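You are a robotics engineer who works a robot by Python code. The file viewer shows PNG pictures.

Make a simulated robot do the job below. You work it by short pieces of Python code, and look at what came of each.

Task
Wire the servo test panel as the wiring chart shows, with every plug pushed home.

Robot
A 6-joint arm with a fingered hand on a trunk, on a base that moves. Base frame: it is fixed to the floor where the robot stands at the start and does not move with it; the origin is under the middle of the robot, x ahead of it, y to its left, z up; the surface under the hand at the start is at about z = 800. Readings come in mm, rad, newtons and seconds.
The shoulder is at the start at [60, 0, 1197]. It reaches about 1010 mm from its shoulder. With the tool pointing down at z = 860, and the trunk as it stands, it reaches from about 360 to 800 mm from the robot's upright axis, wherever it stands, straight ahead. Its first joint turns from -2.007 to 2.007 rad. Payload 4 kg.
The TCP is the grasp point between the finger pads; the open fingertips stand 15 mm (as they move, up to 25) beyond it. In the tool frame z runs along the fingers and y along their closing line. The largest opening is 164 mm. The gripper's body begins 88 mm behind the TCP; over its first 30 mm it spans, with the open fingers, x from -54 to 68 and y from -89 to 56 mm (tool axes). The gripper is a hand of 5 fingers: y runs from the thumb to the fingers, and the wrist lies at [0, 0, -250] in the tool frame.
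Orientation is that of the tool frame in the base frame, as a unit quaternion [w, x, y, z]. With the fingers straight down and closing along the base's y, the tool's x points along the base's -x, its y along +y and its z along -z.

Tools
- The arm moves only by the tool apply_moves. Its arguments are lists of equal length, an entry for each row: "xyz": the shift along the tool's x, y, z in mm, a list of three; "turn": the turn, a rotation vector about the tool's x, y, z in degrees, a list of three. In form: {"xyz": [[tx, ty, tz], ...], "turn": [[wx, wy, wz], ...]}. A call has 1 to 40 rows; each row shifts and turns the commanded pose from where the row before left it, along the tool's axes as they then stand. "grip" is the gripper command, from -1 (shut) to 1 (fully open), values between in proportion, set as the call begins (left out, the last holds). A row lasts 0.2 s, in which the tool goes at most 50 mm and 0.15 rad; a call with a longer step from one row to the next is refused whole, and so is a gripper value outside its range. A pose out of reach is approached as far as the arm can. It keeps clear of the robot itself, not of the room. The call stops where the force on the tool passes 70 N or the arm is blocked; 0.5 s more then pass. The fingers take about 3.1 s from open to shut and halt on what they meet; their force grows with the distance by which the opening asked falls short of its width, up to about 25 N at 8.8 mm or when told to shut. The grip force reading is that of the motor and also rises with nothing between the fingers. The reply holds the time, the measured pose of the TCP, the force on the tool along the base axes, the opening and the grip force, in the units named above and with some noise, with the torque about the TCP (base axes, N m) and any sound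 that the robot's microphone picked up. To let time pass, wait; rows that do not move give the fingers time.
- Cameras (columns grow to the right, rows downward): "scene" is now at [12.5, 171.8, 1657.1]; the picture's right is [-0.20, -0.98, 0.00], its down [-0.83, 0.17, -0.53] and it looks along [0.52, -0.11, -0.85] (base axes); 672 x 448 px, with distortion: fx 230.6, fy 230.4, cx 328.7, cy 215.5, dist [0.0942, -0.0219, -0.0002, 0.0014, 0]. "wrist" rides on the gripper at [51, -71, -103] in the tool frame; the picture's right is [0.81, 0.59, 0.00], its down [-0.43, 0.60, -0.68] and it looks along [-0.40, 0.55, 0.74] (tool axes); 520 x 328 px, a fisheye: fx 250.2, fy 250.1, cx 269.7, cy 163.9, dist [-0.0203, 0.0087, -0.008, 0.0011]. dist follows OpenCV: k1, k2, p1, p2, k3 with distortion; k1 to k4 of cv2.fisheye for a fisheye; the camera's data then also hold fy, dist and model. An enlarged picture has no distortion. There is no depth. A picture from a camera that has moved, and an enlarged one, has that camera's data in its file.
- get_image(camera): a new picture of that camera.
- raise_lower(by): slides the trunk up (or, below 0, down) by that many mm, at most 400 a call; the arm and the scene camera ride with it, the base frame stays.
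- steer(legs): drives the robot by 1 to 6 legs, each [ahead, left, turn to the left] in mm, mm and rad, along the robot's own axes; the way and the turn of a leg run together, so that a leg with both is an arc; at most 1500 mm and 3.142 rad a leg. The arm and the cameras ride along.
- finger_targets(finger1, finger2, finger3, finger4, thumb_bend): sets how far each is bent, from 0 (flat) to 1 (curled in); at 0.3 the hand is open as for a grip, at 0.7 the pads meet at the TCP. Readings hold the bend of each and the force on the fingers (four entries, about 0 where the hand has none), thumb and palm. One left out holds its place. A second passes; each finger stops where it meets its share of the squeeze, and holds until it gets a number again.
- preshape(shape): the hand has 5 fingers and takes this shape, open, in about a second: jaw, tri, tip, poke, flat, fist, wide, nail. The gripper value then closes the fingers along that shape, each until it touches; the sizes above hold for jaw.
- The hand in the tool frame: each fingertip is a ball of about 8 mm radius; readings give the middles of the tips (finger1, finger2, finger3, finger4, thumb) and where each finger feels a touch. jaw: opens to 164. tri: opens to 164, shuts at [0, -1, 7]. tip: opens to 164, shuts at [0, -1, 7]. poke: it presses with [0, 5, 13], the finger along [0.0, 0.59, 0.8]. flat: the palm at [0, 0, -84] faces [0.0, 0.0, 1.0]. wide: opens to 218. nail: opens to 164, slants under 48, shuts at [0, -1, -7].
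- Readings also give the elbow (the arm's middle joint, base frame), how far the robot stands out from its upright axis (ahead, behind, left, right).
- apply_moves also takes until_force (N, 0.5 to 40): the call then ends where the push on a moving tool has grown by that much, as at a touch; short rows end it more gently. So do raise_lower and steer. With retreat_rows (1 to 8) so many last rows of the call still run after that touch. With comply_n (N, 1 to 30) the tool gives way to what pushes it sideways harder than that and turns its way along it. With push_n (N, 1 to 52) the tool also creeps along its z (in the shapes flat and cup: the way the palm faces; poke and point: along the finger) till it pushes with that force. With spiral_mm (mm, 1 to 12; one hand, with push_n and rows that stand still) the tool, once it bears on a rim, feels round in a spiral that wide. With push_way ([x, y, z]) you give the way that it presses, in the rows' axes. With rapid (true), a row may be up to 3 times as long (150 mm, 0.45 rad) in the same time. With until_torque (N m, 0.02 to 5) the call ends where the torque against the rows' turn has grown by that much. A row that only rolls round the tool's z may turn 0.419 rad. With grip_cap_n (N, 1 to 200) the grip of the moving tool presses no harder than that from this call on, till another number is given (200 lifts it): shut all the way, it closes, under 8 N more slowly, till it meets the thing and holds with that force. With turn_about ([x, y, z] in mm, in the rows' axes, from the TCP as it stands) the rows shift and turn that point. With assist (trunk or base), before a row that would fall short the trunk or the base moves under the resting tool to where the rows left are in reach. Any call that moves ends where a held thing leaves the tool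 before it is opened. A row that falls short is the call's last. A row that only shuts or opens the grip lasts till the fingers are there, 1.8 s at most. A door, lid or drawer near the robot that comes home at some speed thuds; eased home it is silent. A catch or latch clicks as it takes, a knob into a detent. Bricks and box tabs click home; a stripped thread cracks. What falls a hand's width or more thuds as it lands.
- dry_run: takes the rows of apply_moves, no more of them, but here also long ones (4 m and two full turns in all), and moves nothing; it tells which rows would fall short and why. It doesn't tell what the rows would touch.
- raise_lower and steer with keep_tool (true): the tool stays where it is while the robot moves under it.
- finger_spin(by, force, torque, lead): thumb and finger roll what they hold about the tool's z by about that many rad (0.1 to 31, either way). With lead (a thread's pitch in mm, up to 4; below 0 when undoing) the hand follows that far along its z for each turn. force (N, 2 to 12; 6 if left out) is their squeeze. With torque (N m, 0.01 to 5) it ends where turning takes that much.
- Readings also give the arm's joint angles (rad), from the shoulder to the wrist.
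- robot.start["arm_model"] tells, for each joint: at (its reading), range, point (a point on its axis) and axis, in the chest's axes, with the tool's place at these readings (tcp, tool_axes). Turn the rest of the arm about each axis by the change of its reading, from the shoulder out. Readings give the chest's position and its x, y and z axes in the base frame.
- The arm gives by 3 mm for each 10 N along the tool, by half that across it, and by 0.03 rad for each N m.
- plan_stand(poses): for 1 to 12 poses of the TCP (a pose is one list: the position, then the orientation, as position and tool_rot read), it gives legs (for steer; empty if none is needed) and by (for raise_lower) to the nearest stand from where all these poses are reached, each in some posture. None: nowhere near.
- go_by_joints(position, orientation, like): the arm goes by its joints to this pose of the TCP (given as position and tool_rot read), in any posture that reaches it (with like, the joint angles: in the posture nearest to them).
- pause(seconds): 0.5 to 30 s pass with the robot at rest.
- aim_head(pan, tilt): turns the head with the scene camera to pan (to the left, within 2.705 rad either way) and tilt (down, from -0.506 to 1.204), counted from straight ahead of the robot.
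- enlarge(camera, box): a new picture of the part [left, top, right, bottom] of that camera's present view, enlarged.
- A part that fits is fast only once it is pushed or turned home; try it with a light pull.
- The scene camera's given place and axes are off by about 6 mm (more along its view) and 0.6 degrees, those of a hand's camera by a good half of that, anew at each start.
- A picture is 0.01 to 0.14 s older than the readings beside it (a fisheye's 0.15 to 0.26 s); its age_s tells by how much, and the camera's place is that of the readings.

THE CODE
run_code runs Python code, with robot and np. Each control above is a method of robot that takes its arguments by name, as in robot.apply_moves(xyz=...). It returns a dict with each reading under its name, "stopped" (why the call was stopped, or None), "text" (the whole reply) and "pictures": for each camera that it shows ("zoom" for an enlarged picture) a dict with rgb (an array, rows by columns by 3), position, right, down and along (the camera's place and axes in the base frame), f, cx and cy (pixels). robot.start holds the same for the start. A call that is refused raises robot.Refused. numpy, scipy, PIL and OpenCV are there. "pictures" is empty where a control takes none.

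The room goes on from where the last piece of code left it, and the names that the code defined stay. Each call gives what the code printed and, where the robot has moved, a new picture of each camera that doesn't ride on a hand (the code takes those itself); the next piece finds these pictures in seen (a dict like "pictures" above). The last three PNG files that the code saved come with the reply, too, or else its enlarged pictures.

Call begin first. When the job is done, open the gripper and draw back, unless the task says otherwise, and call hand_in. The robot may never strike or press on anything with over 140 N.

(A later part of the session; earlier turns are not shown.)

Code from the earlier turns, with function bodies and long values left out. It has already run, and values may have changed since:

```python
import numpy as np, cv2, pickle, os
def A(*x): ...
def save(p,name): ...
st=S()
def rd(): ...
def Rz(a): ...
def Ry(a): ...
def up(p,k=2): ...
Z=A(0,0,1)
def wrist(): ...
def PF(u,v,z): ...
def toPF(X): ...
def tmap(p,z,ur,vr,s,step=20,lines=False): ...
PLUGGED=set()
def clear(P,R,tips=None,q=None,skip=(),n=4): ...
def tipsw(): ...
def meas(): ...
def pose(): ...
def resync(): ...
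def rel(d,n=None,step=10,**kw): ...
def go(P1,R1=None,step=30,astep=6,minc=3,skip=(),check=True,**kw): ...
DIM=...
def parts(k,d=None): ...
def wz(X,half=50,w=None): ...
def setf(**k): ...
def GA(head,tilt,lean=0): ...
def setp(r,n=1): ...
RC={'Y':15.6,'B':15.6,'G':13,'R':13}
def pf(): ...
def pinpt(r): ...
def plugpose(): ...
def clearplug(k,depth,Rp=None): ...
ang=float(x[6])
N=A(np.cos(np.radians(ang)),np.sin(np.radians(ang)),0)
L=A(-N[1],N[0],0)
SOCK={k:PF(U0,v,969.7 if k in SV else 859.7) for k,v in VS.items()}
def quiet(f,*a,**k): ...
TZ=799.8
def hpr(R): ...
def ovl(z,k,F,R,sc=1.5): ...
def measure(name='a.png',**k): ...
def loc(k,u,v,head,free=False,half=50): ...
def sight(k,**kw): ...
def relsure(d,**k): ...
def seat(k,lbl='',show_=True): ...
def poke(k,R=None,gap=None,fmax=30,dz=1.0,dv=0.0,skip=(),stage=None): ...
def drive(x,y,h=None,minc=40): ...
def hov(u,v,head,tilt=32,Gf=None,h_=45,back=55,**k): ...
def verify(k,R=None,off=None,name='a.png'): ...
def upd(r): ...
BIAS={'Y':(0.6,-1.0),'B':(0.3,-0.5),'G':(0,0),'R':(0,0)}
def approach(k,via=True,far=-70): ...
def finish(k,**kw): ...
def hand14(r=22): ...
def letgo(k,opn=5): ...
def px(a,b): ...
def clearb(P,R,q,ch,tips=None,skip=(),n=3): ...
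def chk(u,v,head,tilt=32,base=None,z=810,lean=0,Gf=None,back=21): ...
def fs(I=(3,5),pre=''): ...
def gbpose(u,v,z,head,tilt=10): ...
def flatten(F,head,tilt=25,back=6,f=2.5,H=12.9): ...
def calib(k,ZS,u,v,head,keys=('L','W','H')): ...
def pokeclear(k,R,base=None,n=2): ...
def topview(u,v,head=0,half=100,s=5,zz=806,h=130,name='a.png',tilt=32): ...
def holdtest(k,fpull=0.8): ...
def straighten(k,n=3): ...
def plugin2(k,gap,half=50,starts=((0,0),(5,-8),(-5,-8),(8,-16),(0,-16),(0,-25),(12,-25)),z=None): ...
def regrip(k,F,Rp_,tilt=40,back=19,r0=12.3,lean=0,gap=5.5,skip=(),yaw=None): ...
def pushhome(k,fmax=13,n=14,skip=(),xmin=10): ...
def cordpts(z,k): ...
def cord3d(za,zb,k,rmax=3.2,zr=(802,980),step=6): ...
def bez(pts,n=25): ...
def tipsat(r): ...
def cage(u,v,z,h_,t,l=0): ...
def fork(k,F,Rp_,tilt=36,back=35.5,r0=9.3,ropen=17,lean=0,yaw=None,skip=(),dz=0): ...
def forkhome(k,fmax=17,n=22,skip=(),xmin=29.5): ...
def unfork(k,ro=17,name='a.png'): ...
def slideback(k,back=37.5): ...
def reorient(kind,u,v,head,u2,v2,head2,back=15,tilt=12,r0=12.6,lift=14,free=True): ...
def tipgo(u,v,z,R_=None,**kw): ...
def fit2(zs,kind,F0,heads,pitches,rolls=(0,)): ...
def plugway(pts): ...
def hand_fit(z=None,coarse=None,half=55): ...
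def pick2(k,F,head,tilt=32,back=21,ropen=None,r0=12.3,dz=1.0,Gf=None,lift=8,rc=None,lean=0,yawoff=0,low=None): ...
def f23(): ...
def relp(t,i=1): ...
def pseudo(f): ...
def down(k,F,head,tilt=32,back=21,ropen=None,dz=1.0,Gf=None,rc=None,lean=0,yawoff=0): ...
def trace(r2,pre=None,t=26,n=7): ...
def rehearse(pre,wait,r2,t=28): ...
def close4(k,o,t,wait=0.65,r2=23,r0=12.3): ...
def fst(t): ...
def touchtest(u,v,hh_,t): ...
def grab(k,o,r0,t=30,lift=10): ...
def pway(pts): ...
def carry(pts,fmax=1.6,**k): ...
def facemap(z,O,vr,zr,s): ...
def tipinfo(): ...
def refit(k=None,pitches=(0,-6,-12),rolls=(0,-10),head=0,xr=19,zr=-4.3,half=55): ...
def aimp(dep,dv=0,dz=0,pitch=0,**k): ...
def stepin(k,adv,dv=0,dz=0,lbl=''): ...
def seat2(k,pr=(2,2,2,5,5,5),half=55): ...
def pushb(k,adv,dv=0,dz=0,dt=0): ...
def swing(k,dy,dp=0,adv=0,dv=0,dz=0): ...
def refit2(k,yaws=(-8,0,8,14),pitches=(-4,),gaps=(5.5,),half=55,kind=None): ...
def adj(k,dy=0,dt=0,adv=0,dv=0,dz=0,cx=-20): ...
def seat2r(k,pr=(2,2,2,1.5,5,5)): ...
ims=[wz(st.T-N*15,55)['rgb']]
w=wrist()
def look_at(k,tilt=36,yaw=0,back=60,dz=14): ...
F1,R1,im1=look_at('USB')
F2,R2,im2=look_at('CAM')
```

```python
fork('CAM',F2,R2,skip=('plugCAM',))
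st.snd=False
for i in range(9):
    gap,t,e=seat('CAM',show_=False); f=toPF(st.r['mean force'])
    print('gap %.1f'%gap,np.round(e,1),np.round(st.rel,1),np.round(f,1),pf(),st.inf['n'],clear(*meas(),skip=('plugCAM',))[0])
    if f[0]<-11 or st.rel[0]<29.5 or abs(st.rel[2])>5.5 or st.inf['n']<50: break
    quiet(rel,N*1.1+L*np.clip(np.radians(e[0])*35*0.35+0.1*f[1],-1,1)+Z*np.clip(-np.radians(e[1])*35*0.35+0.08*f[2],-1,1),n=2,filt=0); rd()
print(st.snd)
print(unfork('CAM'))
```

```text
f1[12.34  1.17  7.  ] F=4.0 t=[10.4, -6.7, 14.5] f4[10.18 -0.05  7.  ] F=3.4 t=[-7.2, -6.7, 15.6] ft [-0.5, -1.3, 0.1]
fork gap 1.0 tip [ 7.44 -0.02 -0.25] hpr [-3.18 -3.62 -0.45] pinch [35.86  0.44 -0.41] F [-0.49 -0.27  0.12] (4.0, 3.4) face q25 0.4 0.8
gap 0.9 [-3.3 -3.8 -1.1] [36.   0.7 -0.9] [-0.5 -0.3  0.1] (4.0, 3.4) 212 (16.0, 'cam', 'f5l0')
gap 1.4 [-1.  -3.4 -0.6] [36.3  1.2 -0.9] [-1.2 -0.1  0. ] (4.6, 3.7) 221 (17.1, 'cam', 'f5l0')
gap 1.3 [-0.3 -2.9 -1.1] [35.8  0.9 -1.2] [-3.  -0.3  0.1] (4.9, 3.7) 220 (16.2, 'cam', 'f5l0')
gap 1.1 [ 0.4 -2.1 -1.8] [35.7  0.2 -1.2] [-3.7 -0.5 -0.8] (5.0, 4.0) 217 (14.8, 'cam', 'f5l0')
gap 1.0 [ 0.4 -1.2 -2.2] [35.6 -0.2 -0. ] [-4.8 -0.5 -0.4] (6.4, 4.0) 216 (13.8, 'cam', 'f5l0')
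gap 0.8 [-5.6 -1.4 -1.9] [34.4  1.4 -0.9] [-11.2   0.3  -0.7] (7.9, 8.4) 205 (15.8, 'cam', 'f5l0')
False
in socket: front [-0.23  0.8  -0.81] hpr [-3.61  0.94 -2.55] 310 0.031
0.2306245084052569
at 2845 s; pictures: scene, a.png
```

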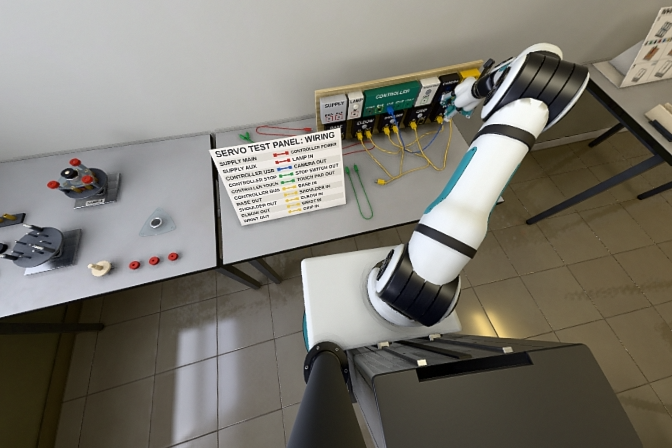

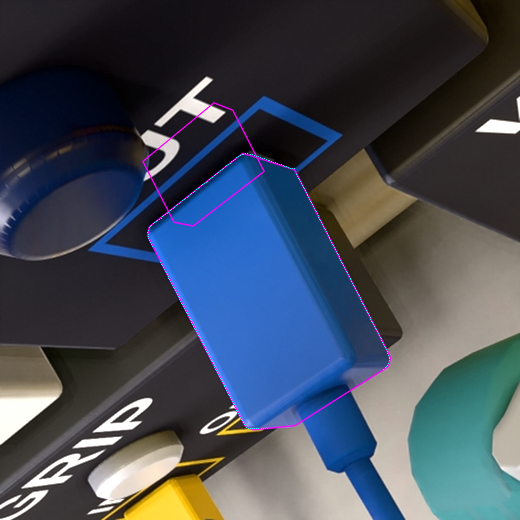

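```python
print(pseudo(calib)); print(pseudo(parts)); print(pseudo(loc)); print(pseudo(topview))
relsure(-N*60+Z*20,step=15)
print(chk(505,57,0,32),chk(505,57,-10,25),sep='\n')
```

```text
swap swap
  dict DIM k [] ()1 =>d0 len ZS ()1 =>n
  d0 keys tup2 <fn> set_func =>dd
  len keys ()1 =>nk
  dd nk tup2 <fn> set_func =>par
  fitplug ZS k par keys get_iter c swap lis0 swap get_iter for_iter =>c d0 c [] list_app J end_for swap =>c u, v head lis3 + None occl 6 ('it',) ()7 unpack_s =>x, q =>m print 'coarse' x, q m ()4 swap =>c reraise
  par x ()1 unpack_s =>F0 =>R0 =>d np .r_ x None nk binary_s np .zeros|self 6 n * ()1 tup2 [] =>x
  range 3 ()1 get_iter for_iter =>it end_for
  dd x ()1 =>d lis0 =>data
  enumerate ZS ()1 get_iter for_iter unpack_s =>i, z end_for
  x nk 6 i * + nk 6 i * + 6 + binary_s =>y edgefit z k F0 R0 y None 3 binary_s @ + R0 rv y 3 None binary_s ()1 @ d (1, 1, 0.5, 1, 1, 3) (7, 4, 3) ('d', 'prior', 'it') ()7 unpack_s =>F1 =>R1 =>inf z 'pts' [] =>tg
  silpts z k F1 R1 d 1 ('sp',) ()6 =>sp sp None None sli2 0 tup2 [] .astype|self int ()1 =>I sp None None sli2 1 tup2 [] .astype|self int ()1 =>J sp None None sli2 2 3 sli2 tup2 [] =>t parts k d ()2 0 [] =>b
  proj z F1 b I [] 1 t - * b J [] t * + R1 .T @ + ()2 =>uv np .linalg .norm|self tg None None sli2 None tup2 [] uv None [] - 2 ('axis',) ()2 .argmin|self 1 ()1 =>j I j [] J j [] t j [] =>t =>J =>I
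  proj z F1 b J [] R1 .T @ + ()2 proj z F1 b I [] R1 .T @ + ()2 - =>e np .stack|self e None None sli2 1 tup2 [] e None None sli2 0 tup2 [] neg lis2 1 ()2 =>nn nn np .linalg .norm|self nn 1 ('axis',) ()2 None None sli2 None tup2 [] 1e-09 + /= =>nn
  data .append|self I J t tg nn np .linalg .norm|self F1 z 'position' [] - ()1 z 'f' [] / tup6 ()1 J
  F0 R0 ZS data dd k nk tup7 <fn> set_func =>f
  least_squares f x 'cauchy' ('loss',) ()3 =>s s .x =>x J
  print 'fine' x None nk binary_s np .median|self abs f x ()1 ()1 ()1 0.1 * ()3 print x nk None binary_s .reshape|self -1 6 ()2 ()1
  dd x ()1 x nk None binary_s .reshape|self -1 6 ()2 get_iter y swap lis0 swap get_iter for_iter =>y F0 R0 y None 3 binary_s @ + R0 rv y 3 None binary_s ()1 @ tup2 list_app J end_for swap =>y tup2 ret  swap =>y reraise
  d copy to_bool JT DIM k [] =>d, d .get|self 'c' 0.8 ()2 =>c
  d 'round' [] to_bool JF cylpts d 'L' [] neg 0 d 'W' [] 2 / c ()4 cylpts 0 d 'Lm' [] d 'Wm' [] 2 / ()3 cylpts d 'L' [] neg 11 - d 'L' [] neg 3.6 ()3 tup3 ret 
  boxpts d 'L' [] neg 0 d 'W' [] d 'H' [] c ()5 boxpts 0 d 'Lm' [] d 'Wm' [] d 'Hm' [] ()4 cylpts d 'L' [] neg 11 - d 'L' [] neg 3.6 ()3 tup3 ret 
  wz PF u, v TZ DIM k [] 'H' [] 2 / + ()3 hd head ()1 12 * - half ()2 =>z quiet locate k, u v, head False z lis1 ('zs',) ()7 unpack_s =>F, hd_ =>im
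  edgefit z, k F Rz ang hd_ + ()1 free to_bool JF (5, 5, 5, 10, 10, 10) J (5, 5, 0.3, 0.5, 0.5, 10) ('prior',) ()5 unpack_s =>F, Rp_ =>inf hpr Rp_ ()1 =>e
  print 'loc' toPF F ()1 e, inf 'n' [] inf 'rms' [] ()5 F float e 0 [] ()1 ovl z, k F, Rp_ 1.0 ()5 tup3 ret 
  GA head, tilt ()2 =>R PF u, v TZ h + ()3 R pinpt 15 ()1 @ - hd head ()1 75 * - np .cross|self Z hd head ()1 ()2 25 * + =>P jgo P, R ()2 rd ()0
  wz PF u, v zz ()3 min 160 half 250 * h 120 + / 1.35 * ()2 ()2 =>z save tmap z, zz u, half - u, half + tup2 v, half - v, half + tup2 s 10 False ()7 name ()2 z ret 
(0.06, array([0.13, 0.82, 0.  , 2.1 , 2.8 , 0.35, 0.13]), [(0.0, 'table', 'f2l1'), (30.9, 'foot', 'f3l0'), (38.6, 'chart', 'palm')])
(-0.21, array([ 0.07,  0.8 ,  0.  ,  2.05, -3.07,  0.15, -0.05]), [(1.2, 'table', 'f1l2'), (21.2, 'foot', 'f3l0'), (28.7, 'chart', 'neck')])
at 2847 s; pictures: scene
```

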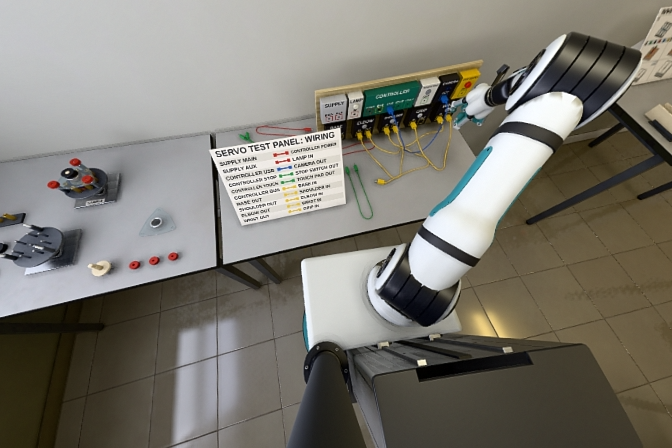

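```python
ZS=[]
for hh_,t,hz,bk in ((25,30,50,50),(60,20,45,45),(90,35,45,50)):
    hov(492,57,hh_,tilt=t,h_=hz,back=bk)
    ZS.append(wz(PF(495,57,806),55))
save(np.hstack([cv2.resize(z['rgb'],(430,430)) for z in ZS]),'a.png')
save(tmap(ZS[0],806,(455,535),(25,90),9,10,False),'m.png')
```

```text
at 2858 s; pictures: scene, a.png, m.png
```

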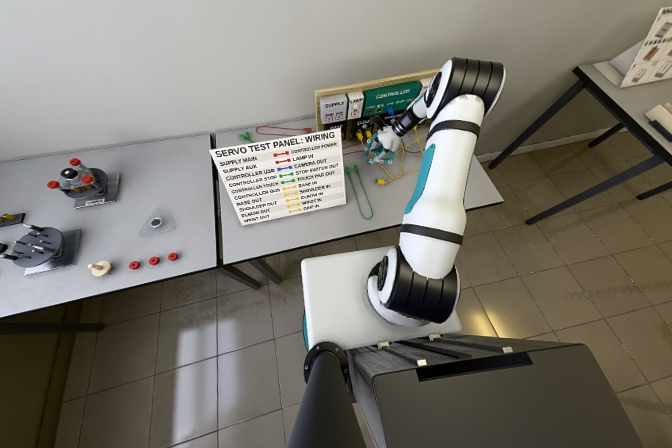

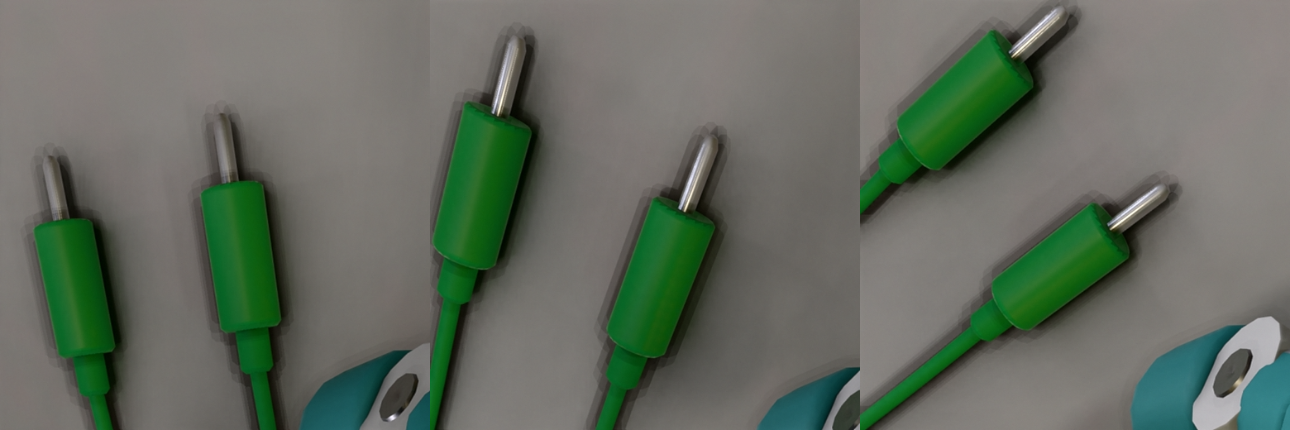

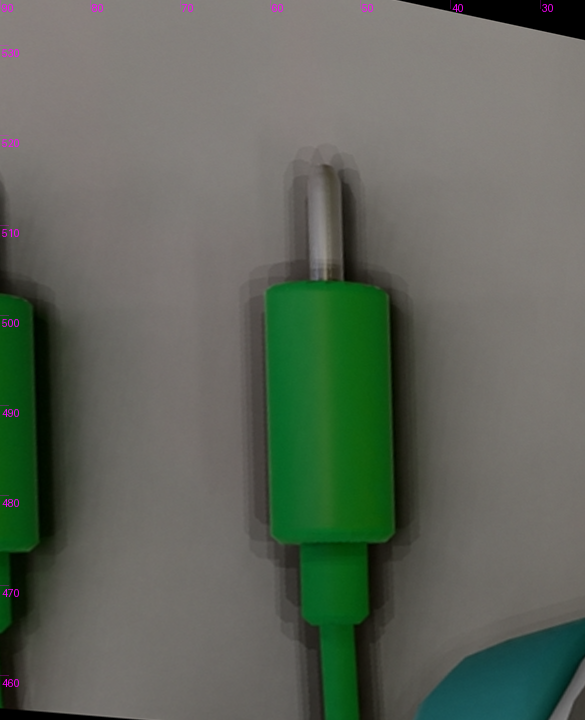

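```python
DIM['G'].update(L=28.0,W=13.0,H=13.0)
d_,ps=calib('G',ZS,503.5,54,0.5,keys=('L','W'))
print(d_); print([(np.round(toPF(F_),1),hpr(R_)) for F_,R_ in ps])
save(np.hstack([cv2.resize(ovl(z,'G',*p,1.0),(430,430)) for z,p in zip(ZS,ps)]),'a.png')
```

```text
coarse [ 27.66  12.95 501.52  52.96   1.6 ] 0.7008196721311475 244
fine [27.87 12.92] 0.011775002800243795
[[ 1.18  0.35  0.99 -0.03 -0.01 -0.15]
 [ 0.15  0.08  0.03  0.    0.12 -0.1 ]
 [-0.26  0.23 -0.67 -0.01  0.06 -0.04]]
{'L': np.float64(27.86980855844911), 'W': np.float64(12.91856816387008), 'H': np.float64(12.91856816387008), 'Lm': 14, 'Wm': 3.5, 'Hm': 3.5, 'round': True}
[(array([502.7,  53.3, 807.3]), array([ 1.45, -0.01, -0.03])), (array([501.7,  53. , 806.3]), array([1.5 , 0.12, 0.  ])), (array([501.3,  53.2, 805.6]), array([ 1.56,  0.06, -0.01]))]
at 2858 s; pictures: a.png
```

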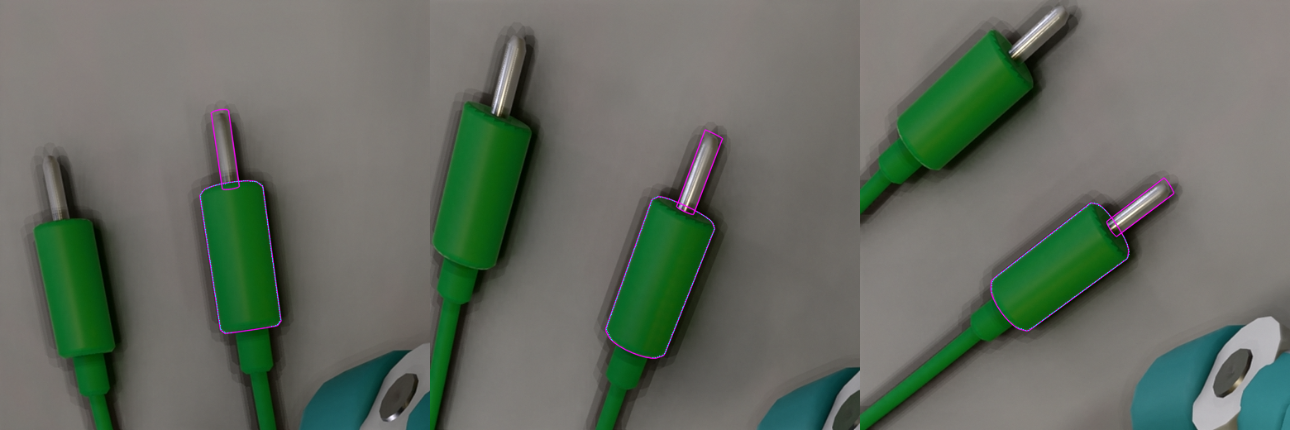

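```python
DIM['G'].update(L=27.9,W=12.92,H=12.92); RC['G']=13.6
print(pseudo(drive)); print(pseudo(chk)); print(pseudo(poke)); print(pseudo(finish))
for y in (170,200,230,260):
    print(y,chk(502,53,1.5,32,base=(-130,y,1200),back=22))
```

```text
st .r 'robot x, y, heading' [] unpack_s =>X =>Y =>H pose ()0 unpack_s =>P =>R min P R X Y x y tup6 <fn> set_func np .linspace|self 0 1 15 ()3 get_iter ()0 ()1 =>c
  c 0 [] minc bool(<) JF Exception 'drive not clear ' c format_s str2 ()1 raise_va
  _drive x y h ()3 ret 
  base JNN A st .r 'chest position' [] ()1 J A base ()1 =>ch
  Gf copy to_bool JT GA head, tilt lean ()3 =>R PF u, v z ()3 hd head ()1 back * - R pinpt 15 ()1 @ - =>P solve P, R ch ('chest',) ()3 unpack_s =>m, q
  round m 2 ()2 q, q JN clearb P, R q, ch ()4 tup3 ret  None tup3 ret 
  KIND k [] =>kind, gap JNN st .gap J gap =>gap DIM kind [] 'L' [] =>Lb, R JNN GB 0 48 ()2 J R =>R
  SOCK k [] .copy|self ()0 =>T, T N gap, Lb + 7 + * - Z dz * + L dv * + R POKE @ - =>Pc PLUGGED .discard|self k ()1
  stage JNN Pc N 45 * - Z 45 * + J stage =>Ps
  rel N neg 15 * Z 35 * + 12 ('step',) ()2 jgo Ps, R ()2 shape 'poke' ()1 rd ()0
  go Pc N 24 * - Z 7 * + R 12 skip ('step', 'skip') ()4 rd ()0 None st =>sk sight k ()1 =>d
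  d JN Pc PF d ()0 + =>Pc
  False st =>snd go Pc N 14 * - R 3 skip ('step', 'skip') ()4 pose ()0 0 [] =>P0
  clear Pc N gap 1 + * + R, skip ('skip',) ()3 0 [] =>c
  c 0 [] 1 bool(<) JF Exception 'poke not clear ' c format_s str2 ()1 raise_va
  lis0 =>log
  range 24 ()1 get_iter for_iter =>i end_for
  quiet rel N 2 * 3 0 ('n', 'filt') ()4 force ()0 =>f meas ()0 unpack_s =>P =>Rm toPF P Rm A st .r 'fingertips' [] 4 [] ()1 @ + st .T - ()1 =>th log .append|self th 0 [] '.0f' format_w ':' f 0 [] neg '.0f' format_w str3 ()1
  st .snd to_bool JT f 0 [] fmax neg bool(<) JT abs f 1 [] ()1 6 bool(>) JT abs f 2 [] ()1 7 bool(>) JT th 0 [] Lb neg 2.5 - bool(>) JT J J
  st .snd =>ok
  ok to_bool JF quiet rel N 1.0 * 2 0 ('n', 'filt') ()4 force ()0 =>f
  print 'poke' ' ' .join|self log ()1 'end' th f ok to_bool JF 'SNAP' J 'NO SNAP' ()6
  quiet rel N neg 14 * 2.5 0 ('step', 'filt') ()4 quiet rel N neg 25 * Z 12 * + 6 0 ('step', 'filt') ()4 resync ()0 rel N neg 15 * Z 35 * + 12 ('step',) ()2
  ok to_bool JF PLUGGED .add|self k ()1
  ok ret 
  letgo k ()1 =>im poke k tup1 map0 kw dict_mer ()1 =>ok hand14 22 ()1 verify k ()1 ret 
170 (0.26, array([0.23, 0.82, 0.  , 2.09, 2.6 , 0.35, 0.22]), [(0.0, 'table', 'f2l1'), (37.3, 'foot', 'f3l0'), (41.1, 'chart', 'palm')])
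200 (0.39, array([0.3 , 0.83, 0.  , 2.07, 2.48, 0.35, 0.28]), [(0.0, 'table', 'f2l1'), (37.3, 'foot', 'f3l0'), (41.1, 'chart', 'palm')])
230 (0.52, array([0.37, 0.84, 0.  , 2.04, 2.34, 0.35, 0.35]), [(0.0, 'table', 'f2l1'), (37.3, 'foot', 'f3l0'), (41.1, 'chart', 'palm')])
260 (0.56, array([0.43, 0.85, 0.  , 2.01, 2.2 , 0.35, 0.44]), [(0.0, 'table', 'f2l1'), (37.3, 'foot', 'f3l0'), (41.1, 'chart', 'palm')])
at 2858 s; pictures: none, as the robot has not moved
```

```python
print(st.r['chest position'],st.r['robot x, y, heading'])
relsure(Z*60-L*60,step=20)
drive(-130,190); print(st.r['chest position'],st.r['robot x, y, heading'])
hov(502,53,1.5,tilt=30)
F,head,im=loc('G',502,53,1.5,free=True); save(im,'b.png')
```

```text
[-128.8, 139.4, 1199.8] [-130.9, 141.7, 0.019]
drive None [-127.9, 190.3, 0.019]
[-129.2, 187.3, 1199.9] [-127.9, 190.3, 0.019]
loc [501.8   51.66 806.85] [ 1.35 -0.68 -1.63] 239 0.023
at 2865 s; pictures: scene, b.png
```

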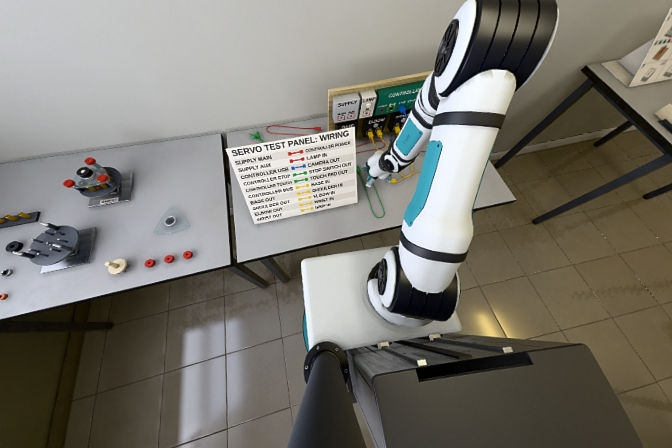

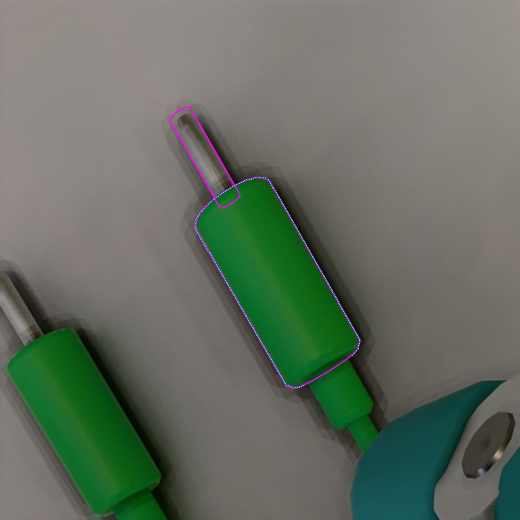

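```python
o=down('G',F,head,tilt=29,back=20,dz=0.5)
print([round(toPF(x)[2]-TZ,1) for x in tipsw()])
if o: im=grab('G',o,10.6,t=29)
```

```text
touch z [810.2 808.8] (0.0, 0.1) pre [18.98  0.27 -2.84] 254 0.038
[np.float64(8.9), np.float64(30.3), np.float64(29.9), np.float64(10.4), np.float64(34.0)]
[2.6, 0.0, 0.0, 4.0] [16.3 43.2 22.2] [-15.8  42.9  21.9] [12.6, -3.3, 7.7] [-12.1, -3.3, 6.7] [0.09, 0.29, 3.13]
[1.6, 0.0, 0.0, 5.3] [16.3 43.2 22.2] [-15.8  42.9  21.9] [12.7, -3.5, 5.0] [-13.7, -4.2, 6.6] [0.56, 0.09, 2.27]
[1.7, 0.0, 0.1, 1.7] [16.3 43.2 22.2] [-15.8  42.9  21.9] [11.4, 1.1, 6.5] [-12.5, -0.2, 8.0] [-0.74, 0.14, -0.12]
[2.9, 0.0, 0.1, 2.7] [16.3 43.2 22.2] [-15.8  42.9  21.9] [12.1, -1.7, 7.6] [-11.2, -4.4, 6.9] [-0.27, -0.31, -0.15]
plug [499.88  49.56 814.66] hpr [-4.8  -4.6   0.96] from pinch [19.19  0.6  -4.77] n 82 0.021 F (2.9, 2.7)
at 2877 s; pictures: scene, a.png
```

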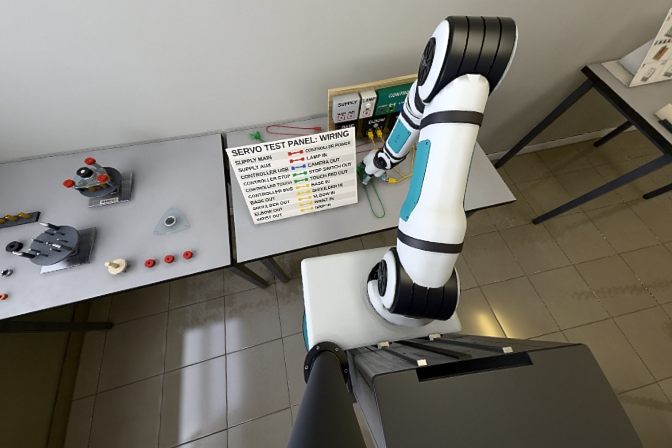

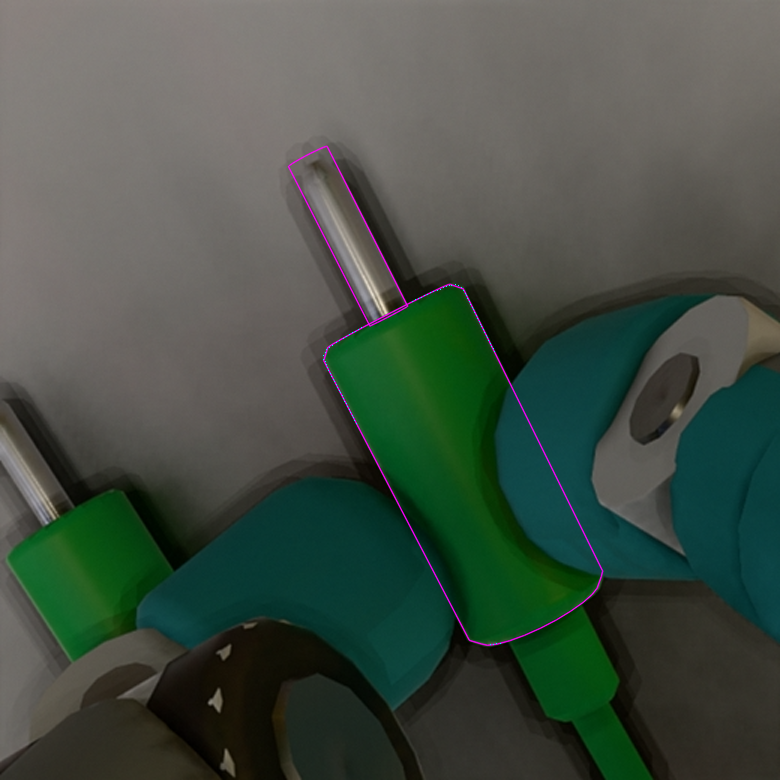

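```python
for i in range(5):
    upd(robot.pause(seconds=1.5)); fst(29); quiet(measure); print('   ',np.round(st.rel,1),hpr(plugpose()[1]),st.inf['n'])
```

```text
[2.9, 0.0, 0.0, 2.7] [16.3 43.2 22.2] [-15.8  42.9  21.9] [12.1, -1.7, 7.6] [-11.2, -4.4, 6.9] [-0.18, 0.25, -0.09]
    [19.5  0.5 -4.3] [-4.66 -4.74  1.01] 87
[2.7, 0.0, 0.0, 2.7] [16.3 43.2 22.2] [-15.8  42.9  21.9] [12.1, -1.7, 7.6] [-11.2, -4.4, 6.9] [-0.13, 0.18, -0.1]
    [19.5  0.5 -4.4] [-4.68 -4.8   1.07] 88
[2.8, 0.1, 0.0, 2.7] [16.3 43.2 22.2] [-15.8  42.9  21.9] [12.1, -1.7, 7.6] [-11.2, -4.4, 6.9] [-0.18, 0.11, -0.22]
    [19.4  0.5 -4.5] [-4.72 -4.92  1.34] 88
[2.8, 0.0, 0.0, 2.7] [16.3 43.2 22.2] [-15.8  42.9  21.9] [12.1, -1.7, 7.6] [-11.2, -4.4, 6.9] [0.13, -0.11, -0.17]
    [19.5  0.5 -4.4] [-4.64 -4.72  1.07] 88
[2.8, 0.0, 0.0, 2.7] [16.3 43.2 22.2] [-15.8  42.9  21.9] [12.1, -1.7, 7.6] [-11.2, -4.4, 6.9] [-0.25, -0.08, -0.15]
    [19.5  0.5 -4.4] [-4.64 -4.7   0.99] 88
at 2884 s; pictures: scene, a.png
```

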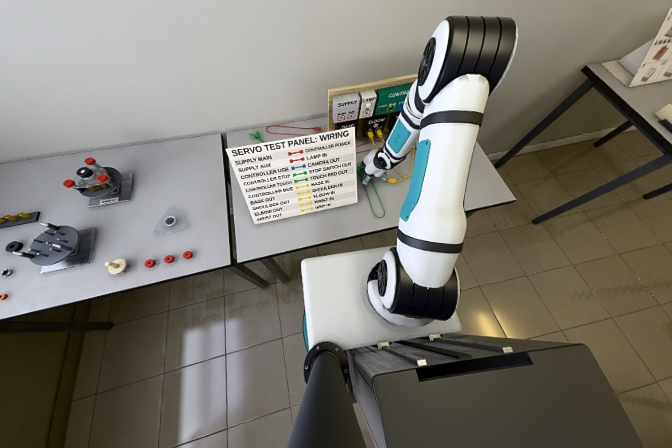

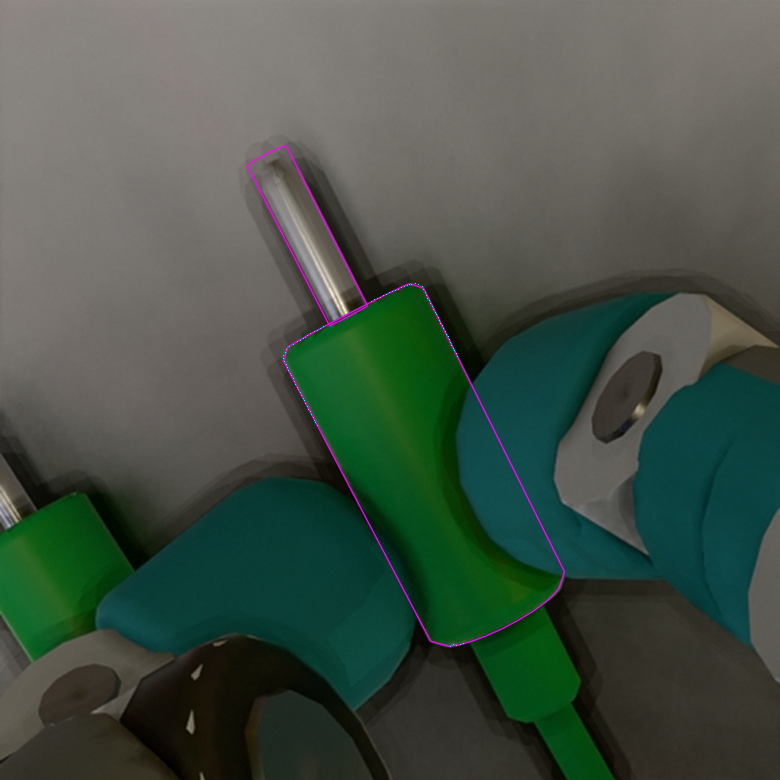

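```python
def setdown(k,opn=19,up_=32):
    Fp,Rp_=plugpose(); z=toPF(Fp-Rp_[:,0]*14)[2]-(TZ+DIM[k]['H']/2)
    if z>5: quiet(rel,-Z*(z-4),step=4)
    quiet(rel,-Z*9,step=1.0,until_force=1.2)
    Fp,Rp_=plugpose(); setp(opn); relsure(Z*up_,step=12); rd()
    return toPF(Fp),hpr(Rp_)[0]
def trial(k,u,v,hh_,tilt,back,dz,r0,Gf=None):
    hov(u,v,hh_,tilt=tilt,Gf=Gf,h_=35,back=45)
    F,head,im=quiet(loc,k,u,v,hh_,free=True)
    o=quiet(down,k,F,head,tilt=tilt,back=back,dz=dz,Gf=Gf)
    if not o: print('no'); return None
    setp(r0); a=(pf(),st.r['fingertips'][0],st.r['fingertips'][3],st.r['ft_force'][2])
    P,R=pose(); st.k=k; st.Rh=R.T@o[1]; st.Fh=R.T@(o[0]-P)
    relsure(Z*10,step=3); rd(); rd(); quiet(measure)
    print((tilt,back,dz,r0),a,'->',pf(),np.round(st.rel,1),np.round(hpr(plugpose()[1])-A(head,0,0),1),st.inf['n'],st.r['fingertips'][0],st.r['fingertips'][3])
    return True
for dz,r0 in ((0.0,11.6),(1.2,11.6),(-0.8,10.6)):
    p,hh_=setdown('G')
    trial('G',p[0],p[1],hh_,29,20,dz,r0)
```

```text
(29, 20, 0.0, 11.6) ((2.2, 3.2), [12.2, -3.8, 7.4], [-13.1, -4.1, 7.2], 3.9) -> (1.3, 1.2) [19.1  0.5 -3. ] [-0.5 -2.1 -0.9] 102 [13.0, -6.1, 6.3] [-11.8, -6.1, 4.9]
(29, 20, 1.2, 11.6) ((2.9, 3.2), [11.4, -3.9, 7.3], [-11.8, -2.0, 6.8], 1.8) -> (2.3, 2.4) [20.2 -0.2 -3.8] [-0.3 -1.   2. ] 120 [11.6, -3.0, 6.6] [-11.8, -2.0, 6.8]
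(29, 20, -0.8, 10.6) ((3.0, 1.8), [12.5, -4.5, 5.5], [-13.0, -3.8, 6.0], 2.9) -> (1.2, 1.2) [18.3 -0.5 -2.3] [-1.1 -4.4 -0.8] 98 [12.1, -10.3, 6.9] [-13.5, -8.8, 7.5]
at 2936 s; pictures: scene, a.png
```

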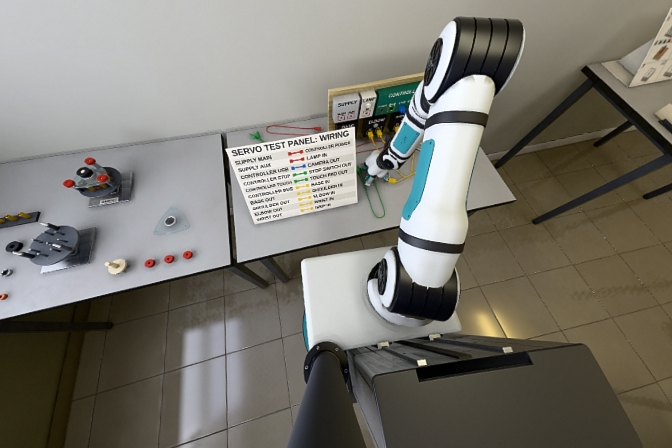

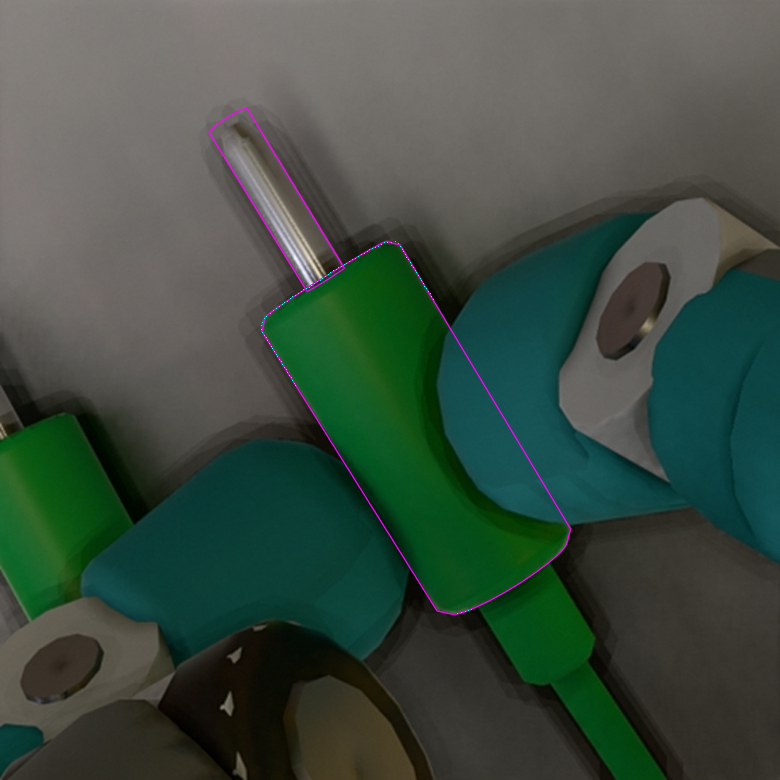

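```python
for dz,r0,bk in ((1.4,9.5,20),(1.4,7.0,20),(2.2,10.3,20)):
    p,hh_=setdown('G')
    trial('G',p[0],p[1],hh_,29,bk,dz,r0)
    if min(pf())<0.5: break
```

```text
(29, 20, 1.4, 9.5) ((7.2, 7.1), [11.8, -2.8, 8.0], [-10.9, -2.5, 8.6], 3.0) -> (6.1, 6.0) [19.2 -1.1 -3. ] [-3.1 -0.9 15.9] 108 [11.0, -3.1, 8.3] [-10.9, -2.5, 8.6]
(29, 20, 1.4, 7.0) ((7.9, 8.6), [10.2, -2.6, 8.7], [-11.1, -2.8, 10.1], 7.8) -> (0.1, 0.0) [21.   4.6 -2.3] [-0.4 -1.6  0. ] 42 [10.9, -4.7, 7.6] [-2.8, -1.6, 6.1]
at 2971 s; pictures: scene, a.png
```

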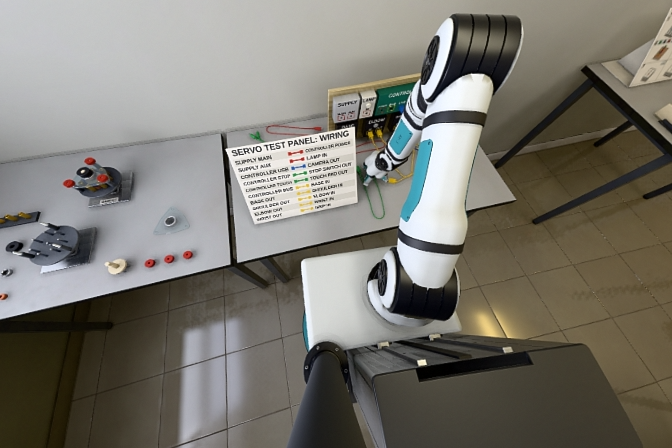

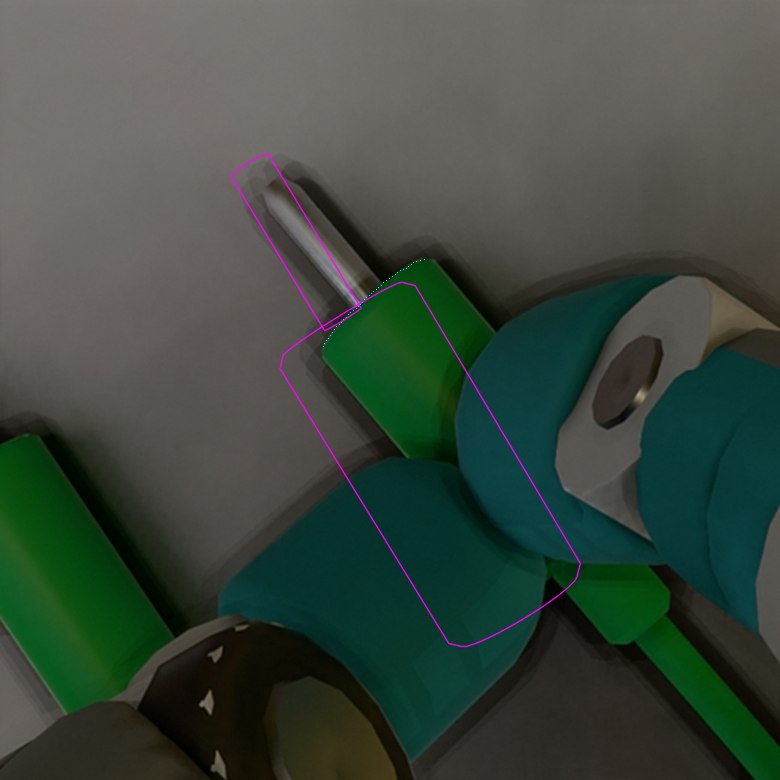

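```python
setp(19); relsure(Z*25,step=12); rd()
trial('G',499,49,8,29,20,1.3,9.6)
for i in range(2): upd(robot.pause(seconds=1.0)); fst(29)
im=measure()
```

```text
(29, 20, 1.3, 9.6) ((6.0, 6.4), [12.3, -3.0, 9.3], [-10.4, -3.5, 8.5], 3.5) -> (0.0, 0.0) [21.   1.4 -2.6] [-0.5 -1.6 -0. ] 0 [10.7, -3.0, 7.6] [-8.9, -2.7, 7.2]
[0.0, 0.1, 0.0, 0.0] [16.3 43.2 22.2] [-15.8  42.9  21.9] [10.7, -3.0, 7.6] [-8.9, -2.7, 7.2] [-0.1, 0.24, 0.12]
[0.0, 0.0, 0.0, 0.0] [16.3 43.2 22.2] [-15.8  42.9  21.9] [10.7, -3.0, 7.6] [-8.9, -2.7, 7.2] [0.11, 0.11, -0.21]
BAD FIT 0 0.027
plug [491.89  47.77 816.65] hpr [ 9.34 -1.61 -0.01] from pinch [21.01  1.41 -2.6 ] n 0 0.027 F (0.0, 0.0)
at 2988 s; pictures: scene, a.png
```

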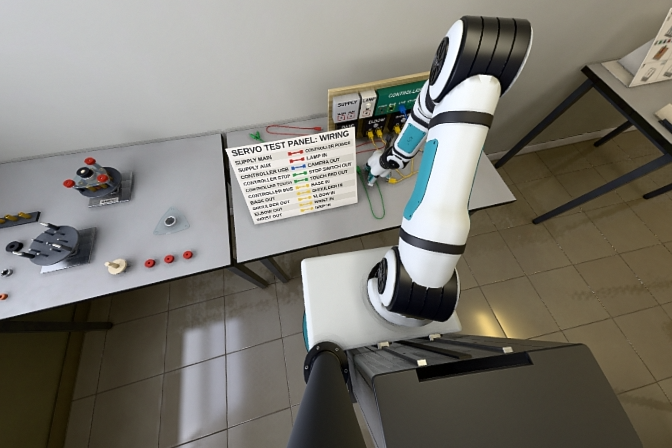

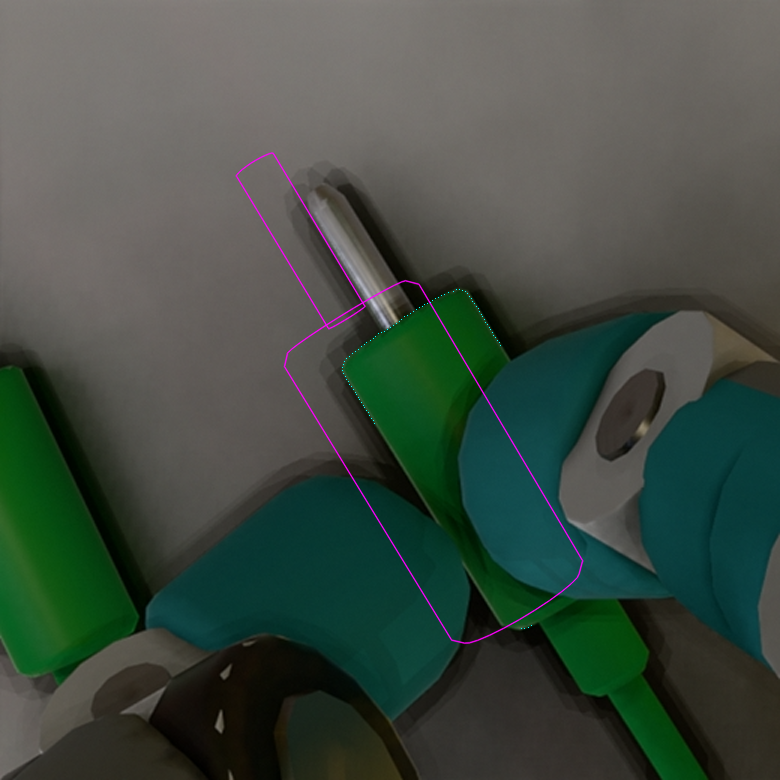

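```python
def again(k,tilt,back,dz,r0,Gf=None,p=None):
    if p is None:
        if min(pf())>0.5: p,hh_=setdown(k)
        else:
            Fp,Rp_=plugpose(); p,hh_=toPF(Fp),hpr(Rp_)[0]; setp(19); relsure(Z*25,step=12); rd()
    else: p,hh_=p[:2],p[2]
    return trial(k,p[0],p[1],hh_,tilt,back,dz,r0,Gf)
for dz,r0 in ((0.7,9.3),(0.7,9.3),(0.3,8.5),(0.3,8.5)):
    again('G',29,20,dz,r0)
```

```text
(29, 20, 0.7, 9.3) ((7.9, 8.4), [11.0, -2.7, 8.1], [-11.6, -3.4, 7.9], 6.3) -> (5.7, 5.6) [20.4  0.3 -3.1] [-2.6 -0.5 -3.2] 112 [11.2, -3.8, 7.1] [-11.8, -4.0, 6.9]
(29, 20, 0.7, 9.3) ((5.0, 7.5), [10.8, -3.0, 8.3], [-11.2, -3.8, 8.8], 4.5) -> (6.3, 6.2) [20.3  1.  -3.9] [  1.1  -0.  -15. ] 117 [11.2, -2.8, 7.4] [-9.6, -3.1, 6.8]
(29, 20, 0.3, 8.5) ((8.0, 8.1), [10.9, -2.7, 9.8], [-10.7, -2.9, 7.5], 8.1) -> (5.2, 5.1) [19.5  0.3 -3.1] [-0.  -0.1 -3.9] 117 [11.3, -1.8, 7.6] [-11.4, -1.1, 8.2]
(29, 20, 0.3, 8.5) ((8.5, 9.0), [10.5, -3.1, 7.7], [-11.3, -2.3, 7.7], 7.9) -> (5.7, 5.8) [20.  -0.1 -2.8] [ 2.7 -1.  -2. ] 109 [9.7, -3.9, 8.3] [-12.8, -2.9, 8.2]
at 3052 s; pictures: scene, a.png
```

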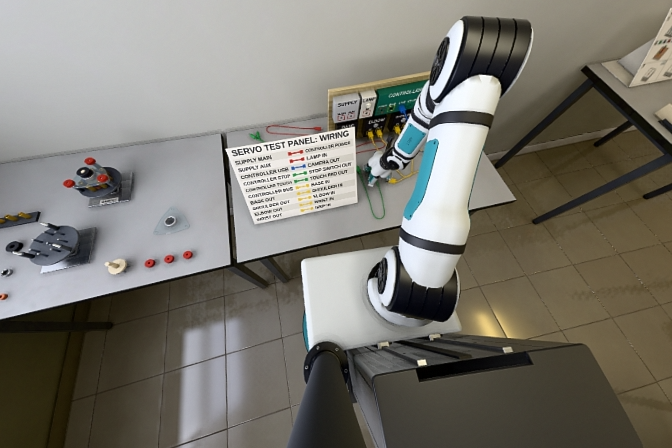

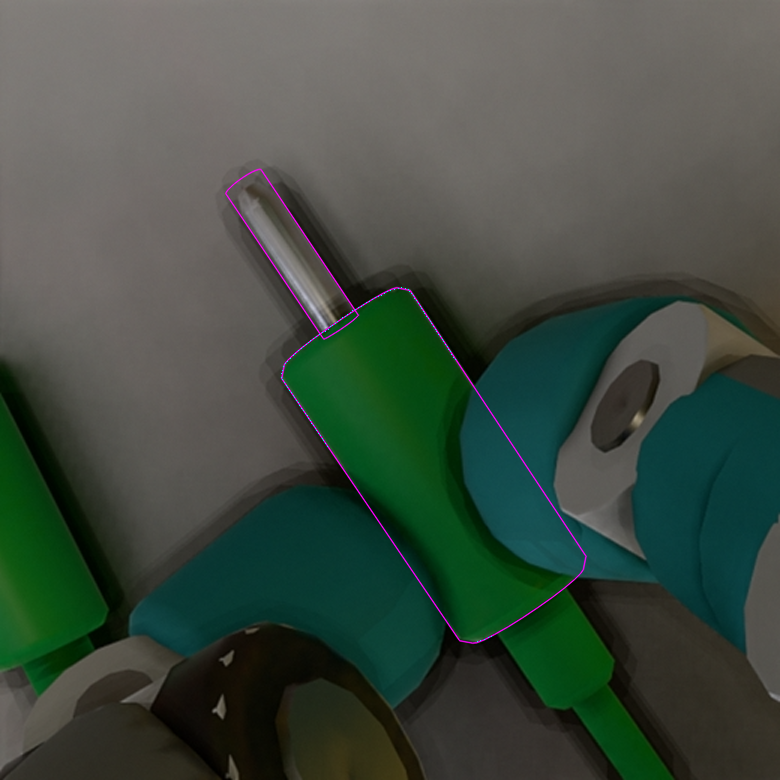

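```python
Fp,Rp_=plugpose(); p=toPF(Fp); e=hpr(Rp_); print(p,e)
def unroll():
    P,R=pose(); Rp_=R@st.Rh; e=hpr(Rp_); st.Rh=R.T@(Rz(ang+e[0])@Ry(e[1]))
unroll()
print(clearplug('STOP',14))
print(carry([(p[0]-5,p[1]-3,870,e[0],0),(p[0]-10,p[1]-15,940,e[0]*0.7,0),(500,-50,970,3,0),(550,-145,970,0,0)]))
im=measure(); w=wrist(); save(up(w,2),'w.png')
```

```text
[489.17  46.7  815.1 ] [11.39 -1.04 -2.04]
(0.72, 0.0, [(0.9, 'plugUSB', 'f4l1'), (5.2, 'upper', 'f5l0'), (37.2, 'board', 'f5l0'), (37.4, 'lower', 'f4l2')])
(np.float64(484.17246331528565), np.float64(43.70252499587915), 870, np.float64(11.38705037241481), 0) F [0.1 0.2 0.2] (5.6, 5.7)
(np.float64(479.17246331528565), np.float64(31.702524995879152), 940, np.float64(7.970935260690367), 0) F [ 0.2 -0.3 -0.2] (5.7, 5.8)
(500, -50, 970, 3, 0) F [ 0.1  0.2 -0.1] (5.5, 5.8)
(550, -145, 970, 0, 0) F [ 0.1 -0.3 -0.1] (5.5, 5.7)
True
plug [ 549.83 -144.77  970.14] hpr [-0.15 -1.2  -1.31] from pinch [19.99 -0.03 -3.05] n 90 0.023 F (5.5, 5.7)
at 3063 s; pictures: scene, a.png, w.png
```

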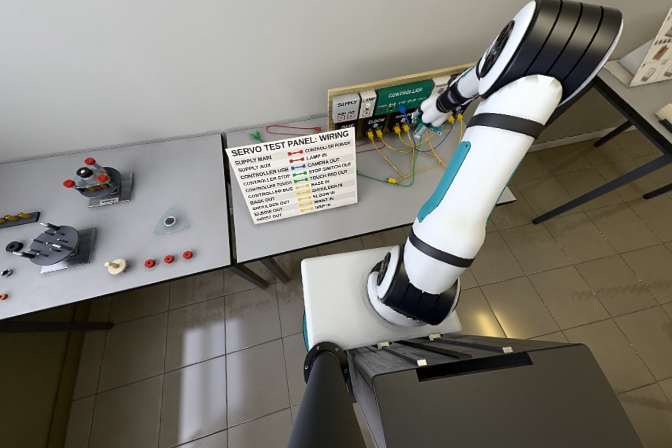

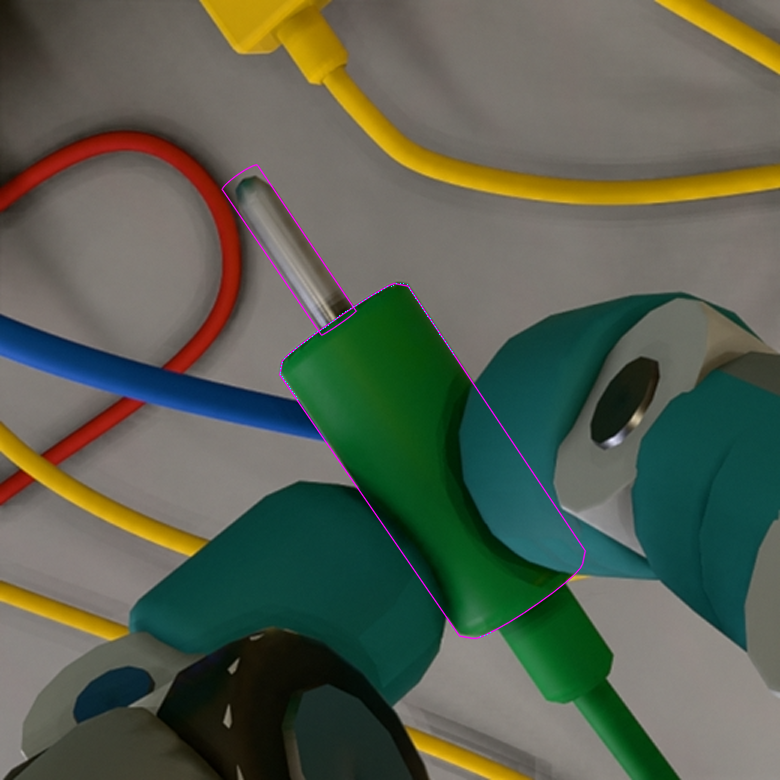

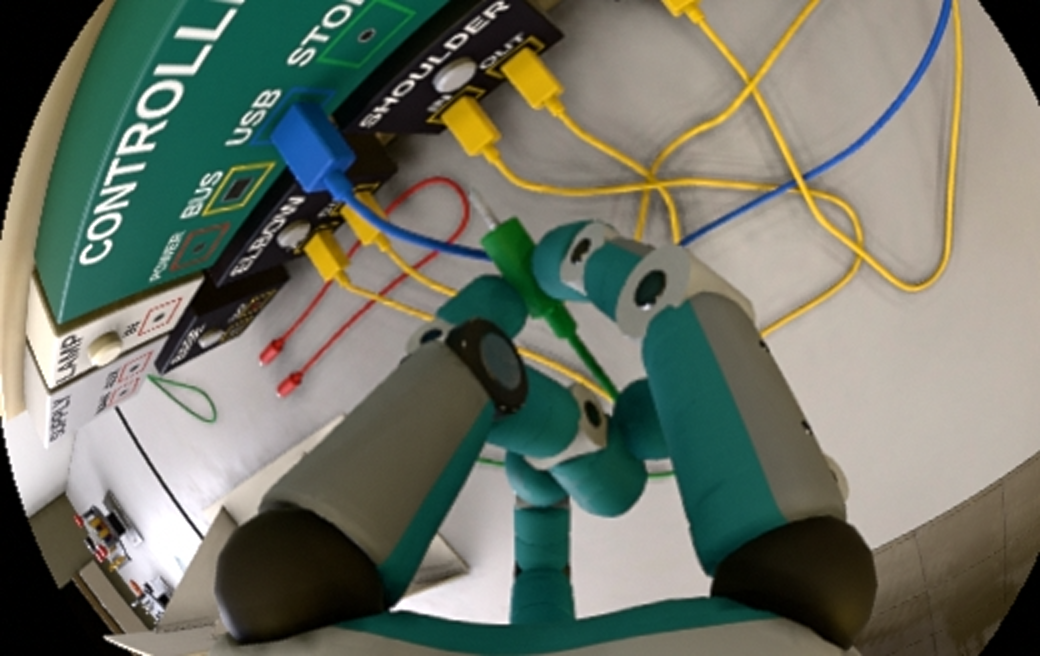

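```python
BIAS['G']=(0.7,-0.8); BIAS['R']=(0.7,-0.8)
try: approach('STOP',via=False)
except Exception as ex: print('EX',ex)
save(ovl(st.z,'G',*plugpose()),'a.png'); print(clear(*pose()))
```

```text
no sight
at -3 gap 17.0 tip [-3.03  1.05 -0.67] hpr [ 0.2  -0.21 -0.67] pinch [20.02 -0.07 -3.12] F [-0.04  0.14 -0.76] (5.5, 5.7) face q24 0.1 -0.2
[(1.6, 'plugUSB', 'f4l1'), (19.7, 'upper', 'f5l0'), (45.9, 'lower', 'f4l2'), (51.7, 'board', 'f5l0')]
at 3067 s; pictures: scene, a.png
```

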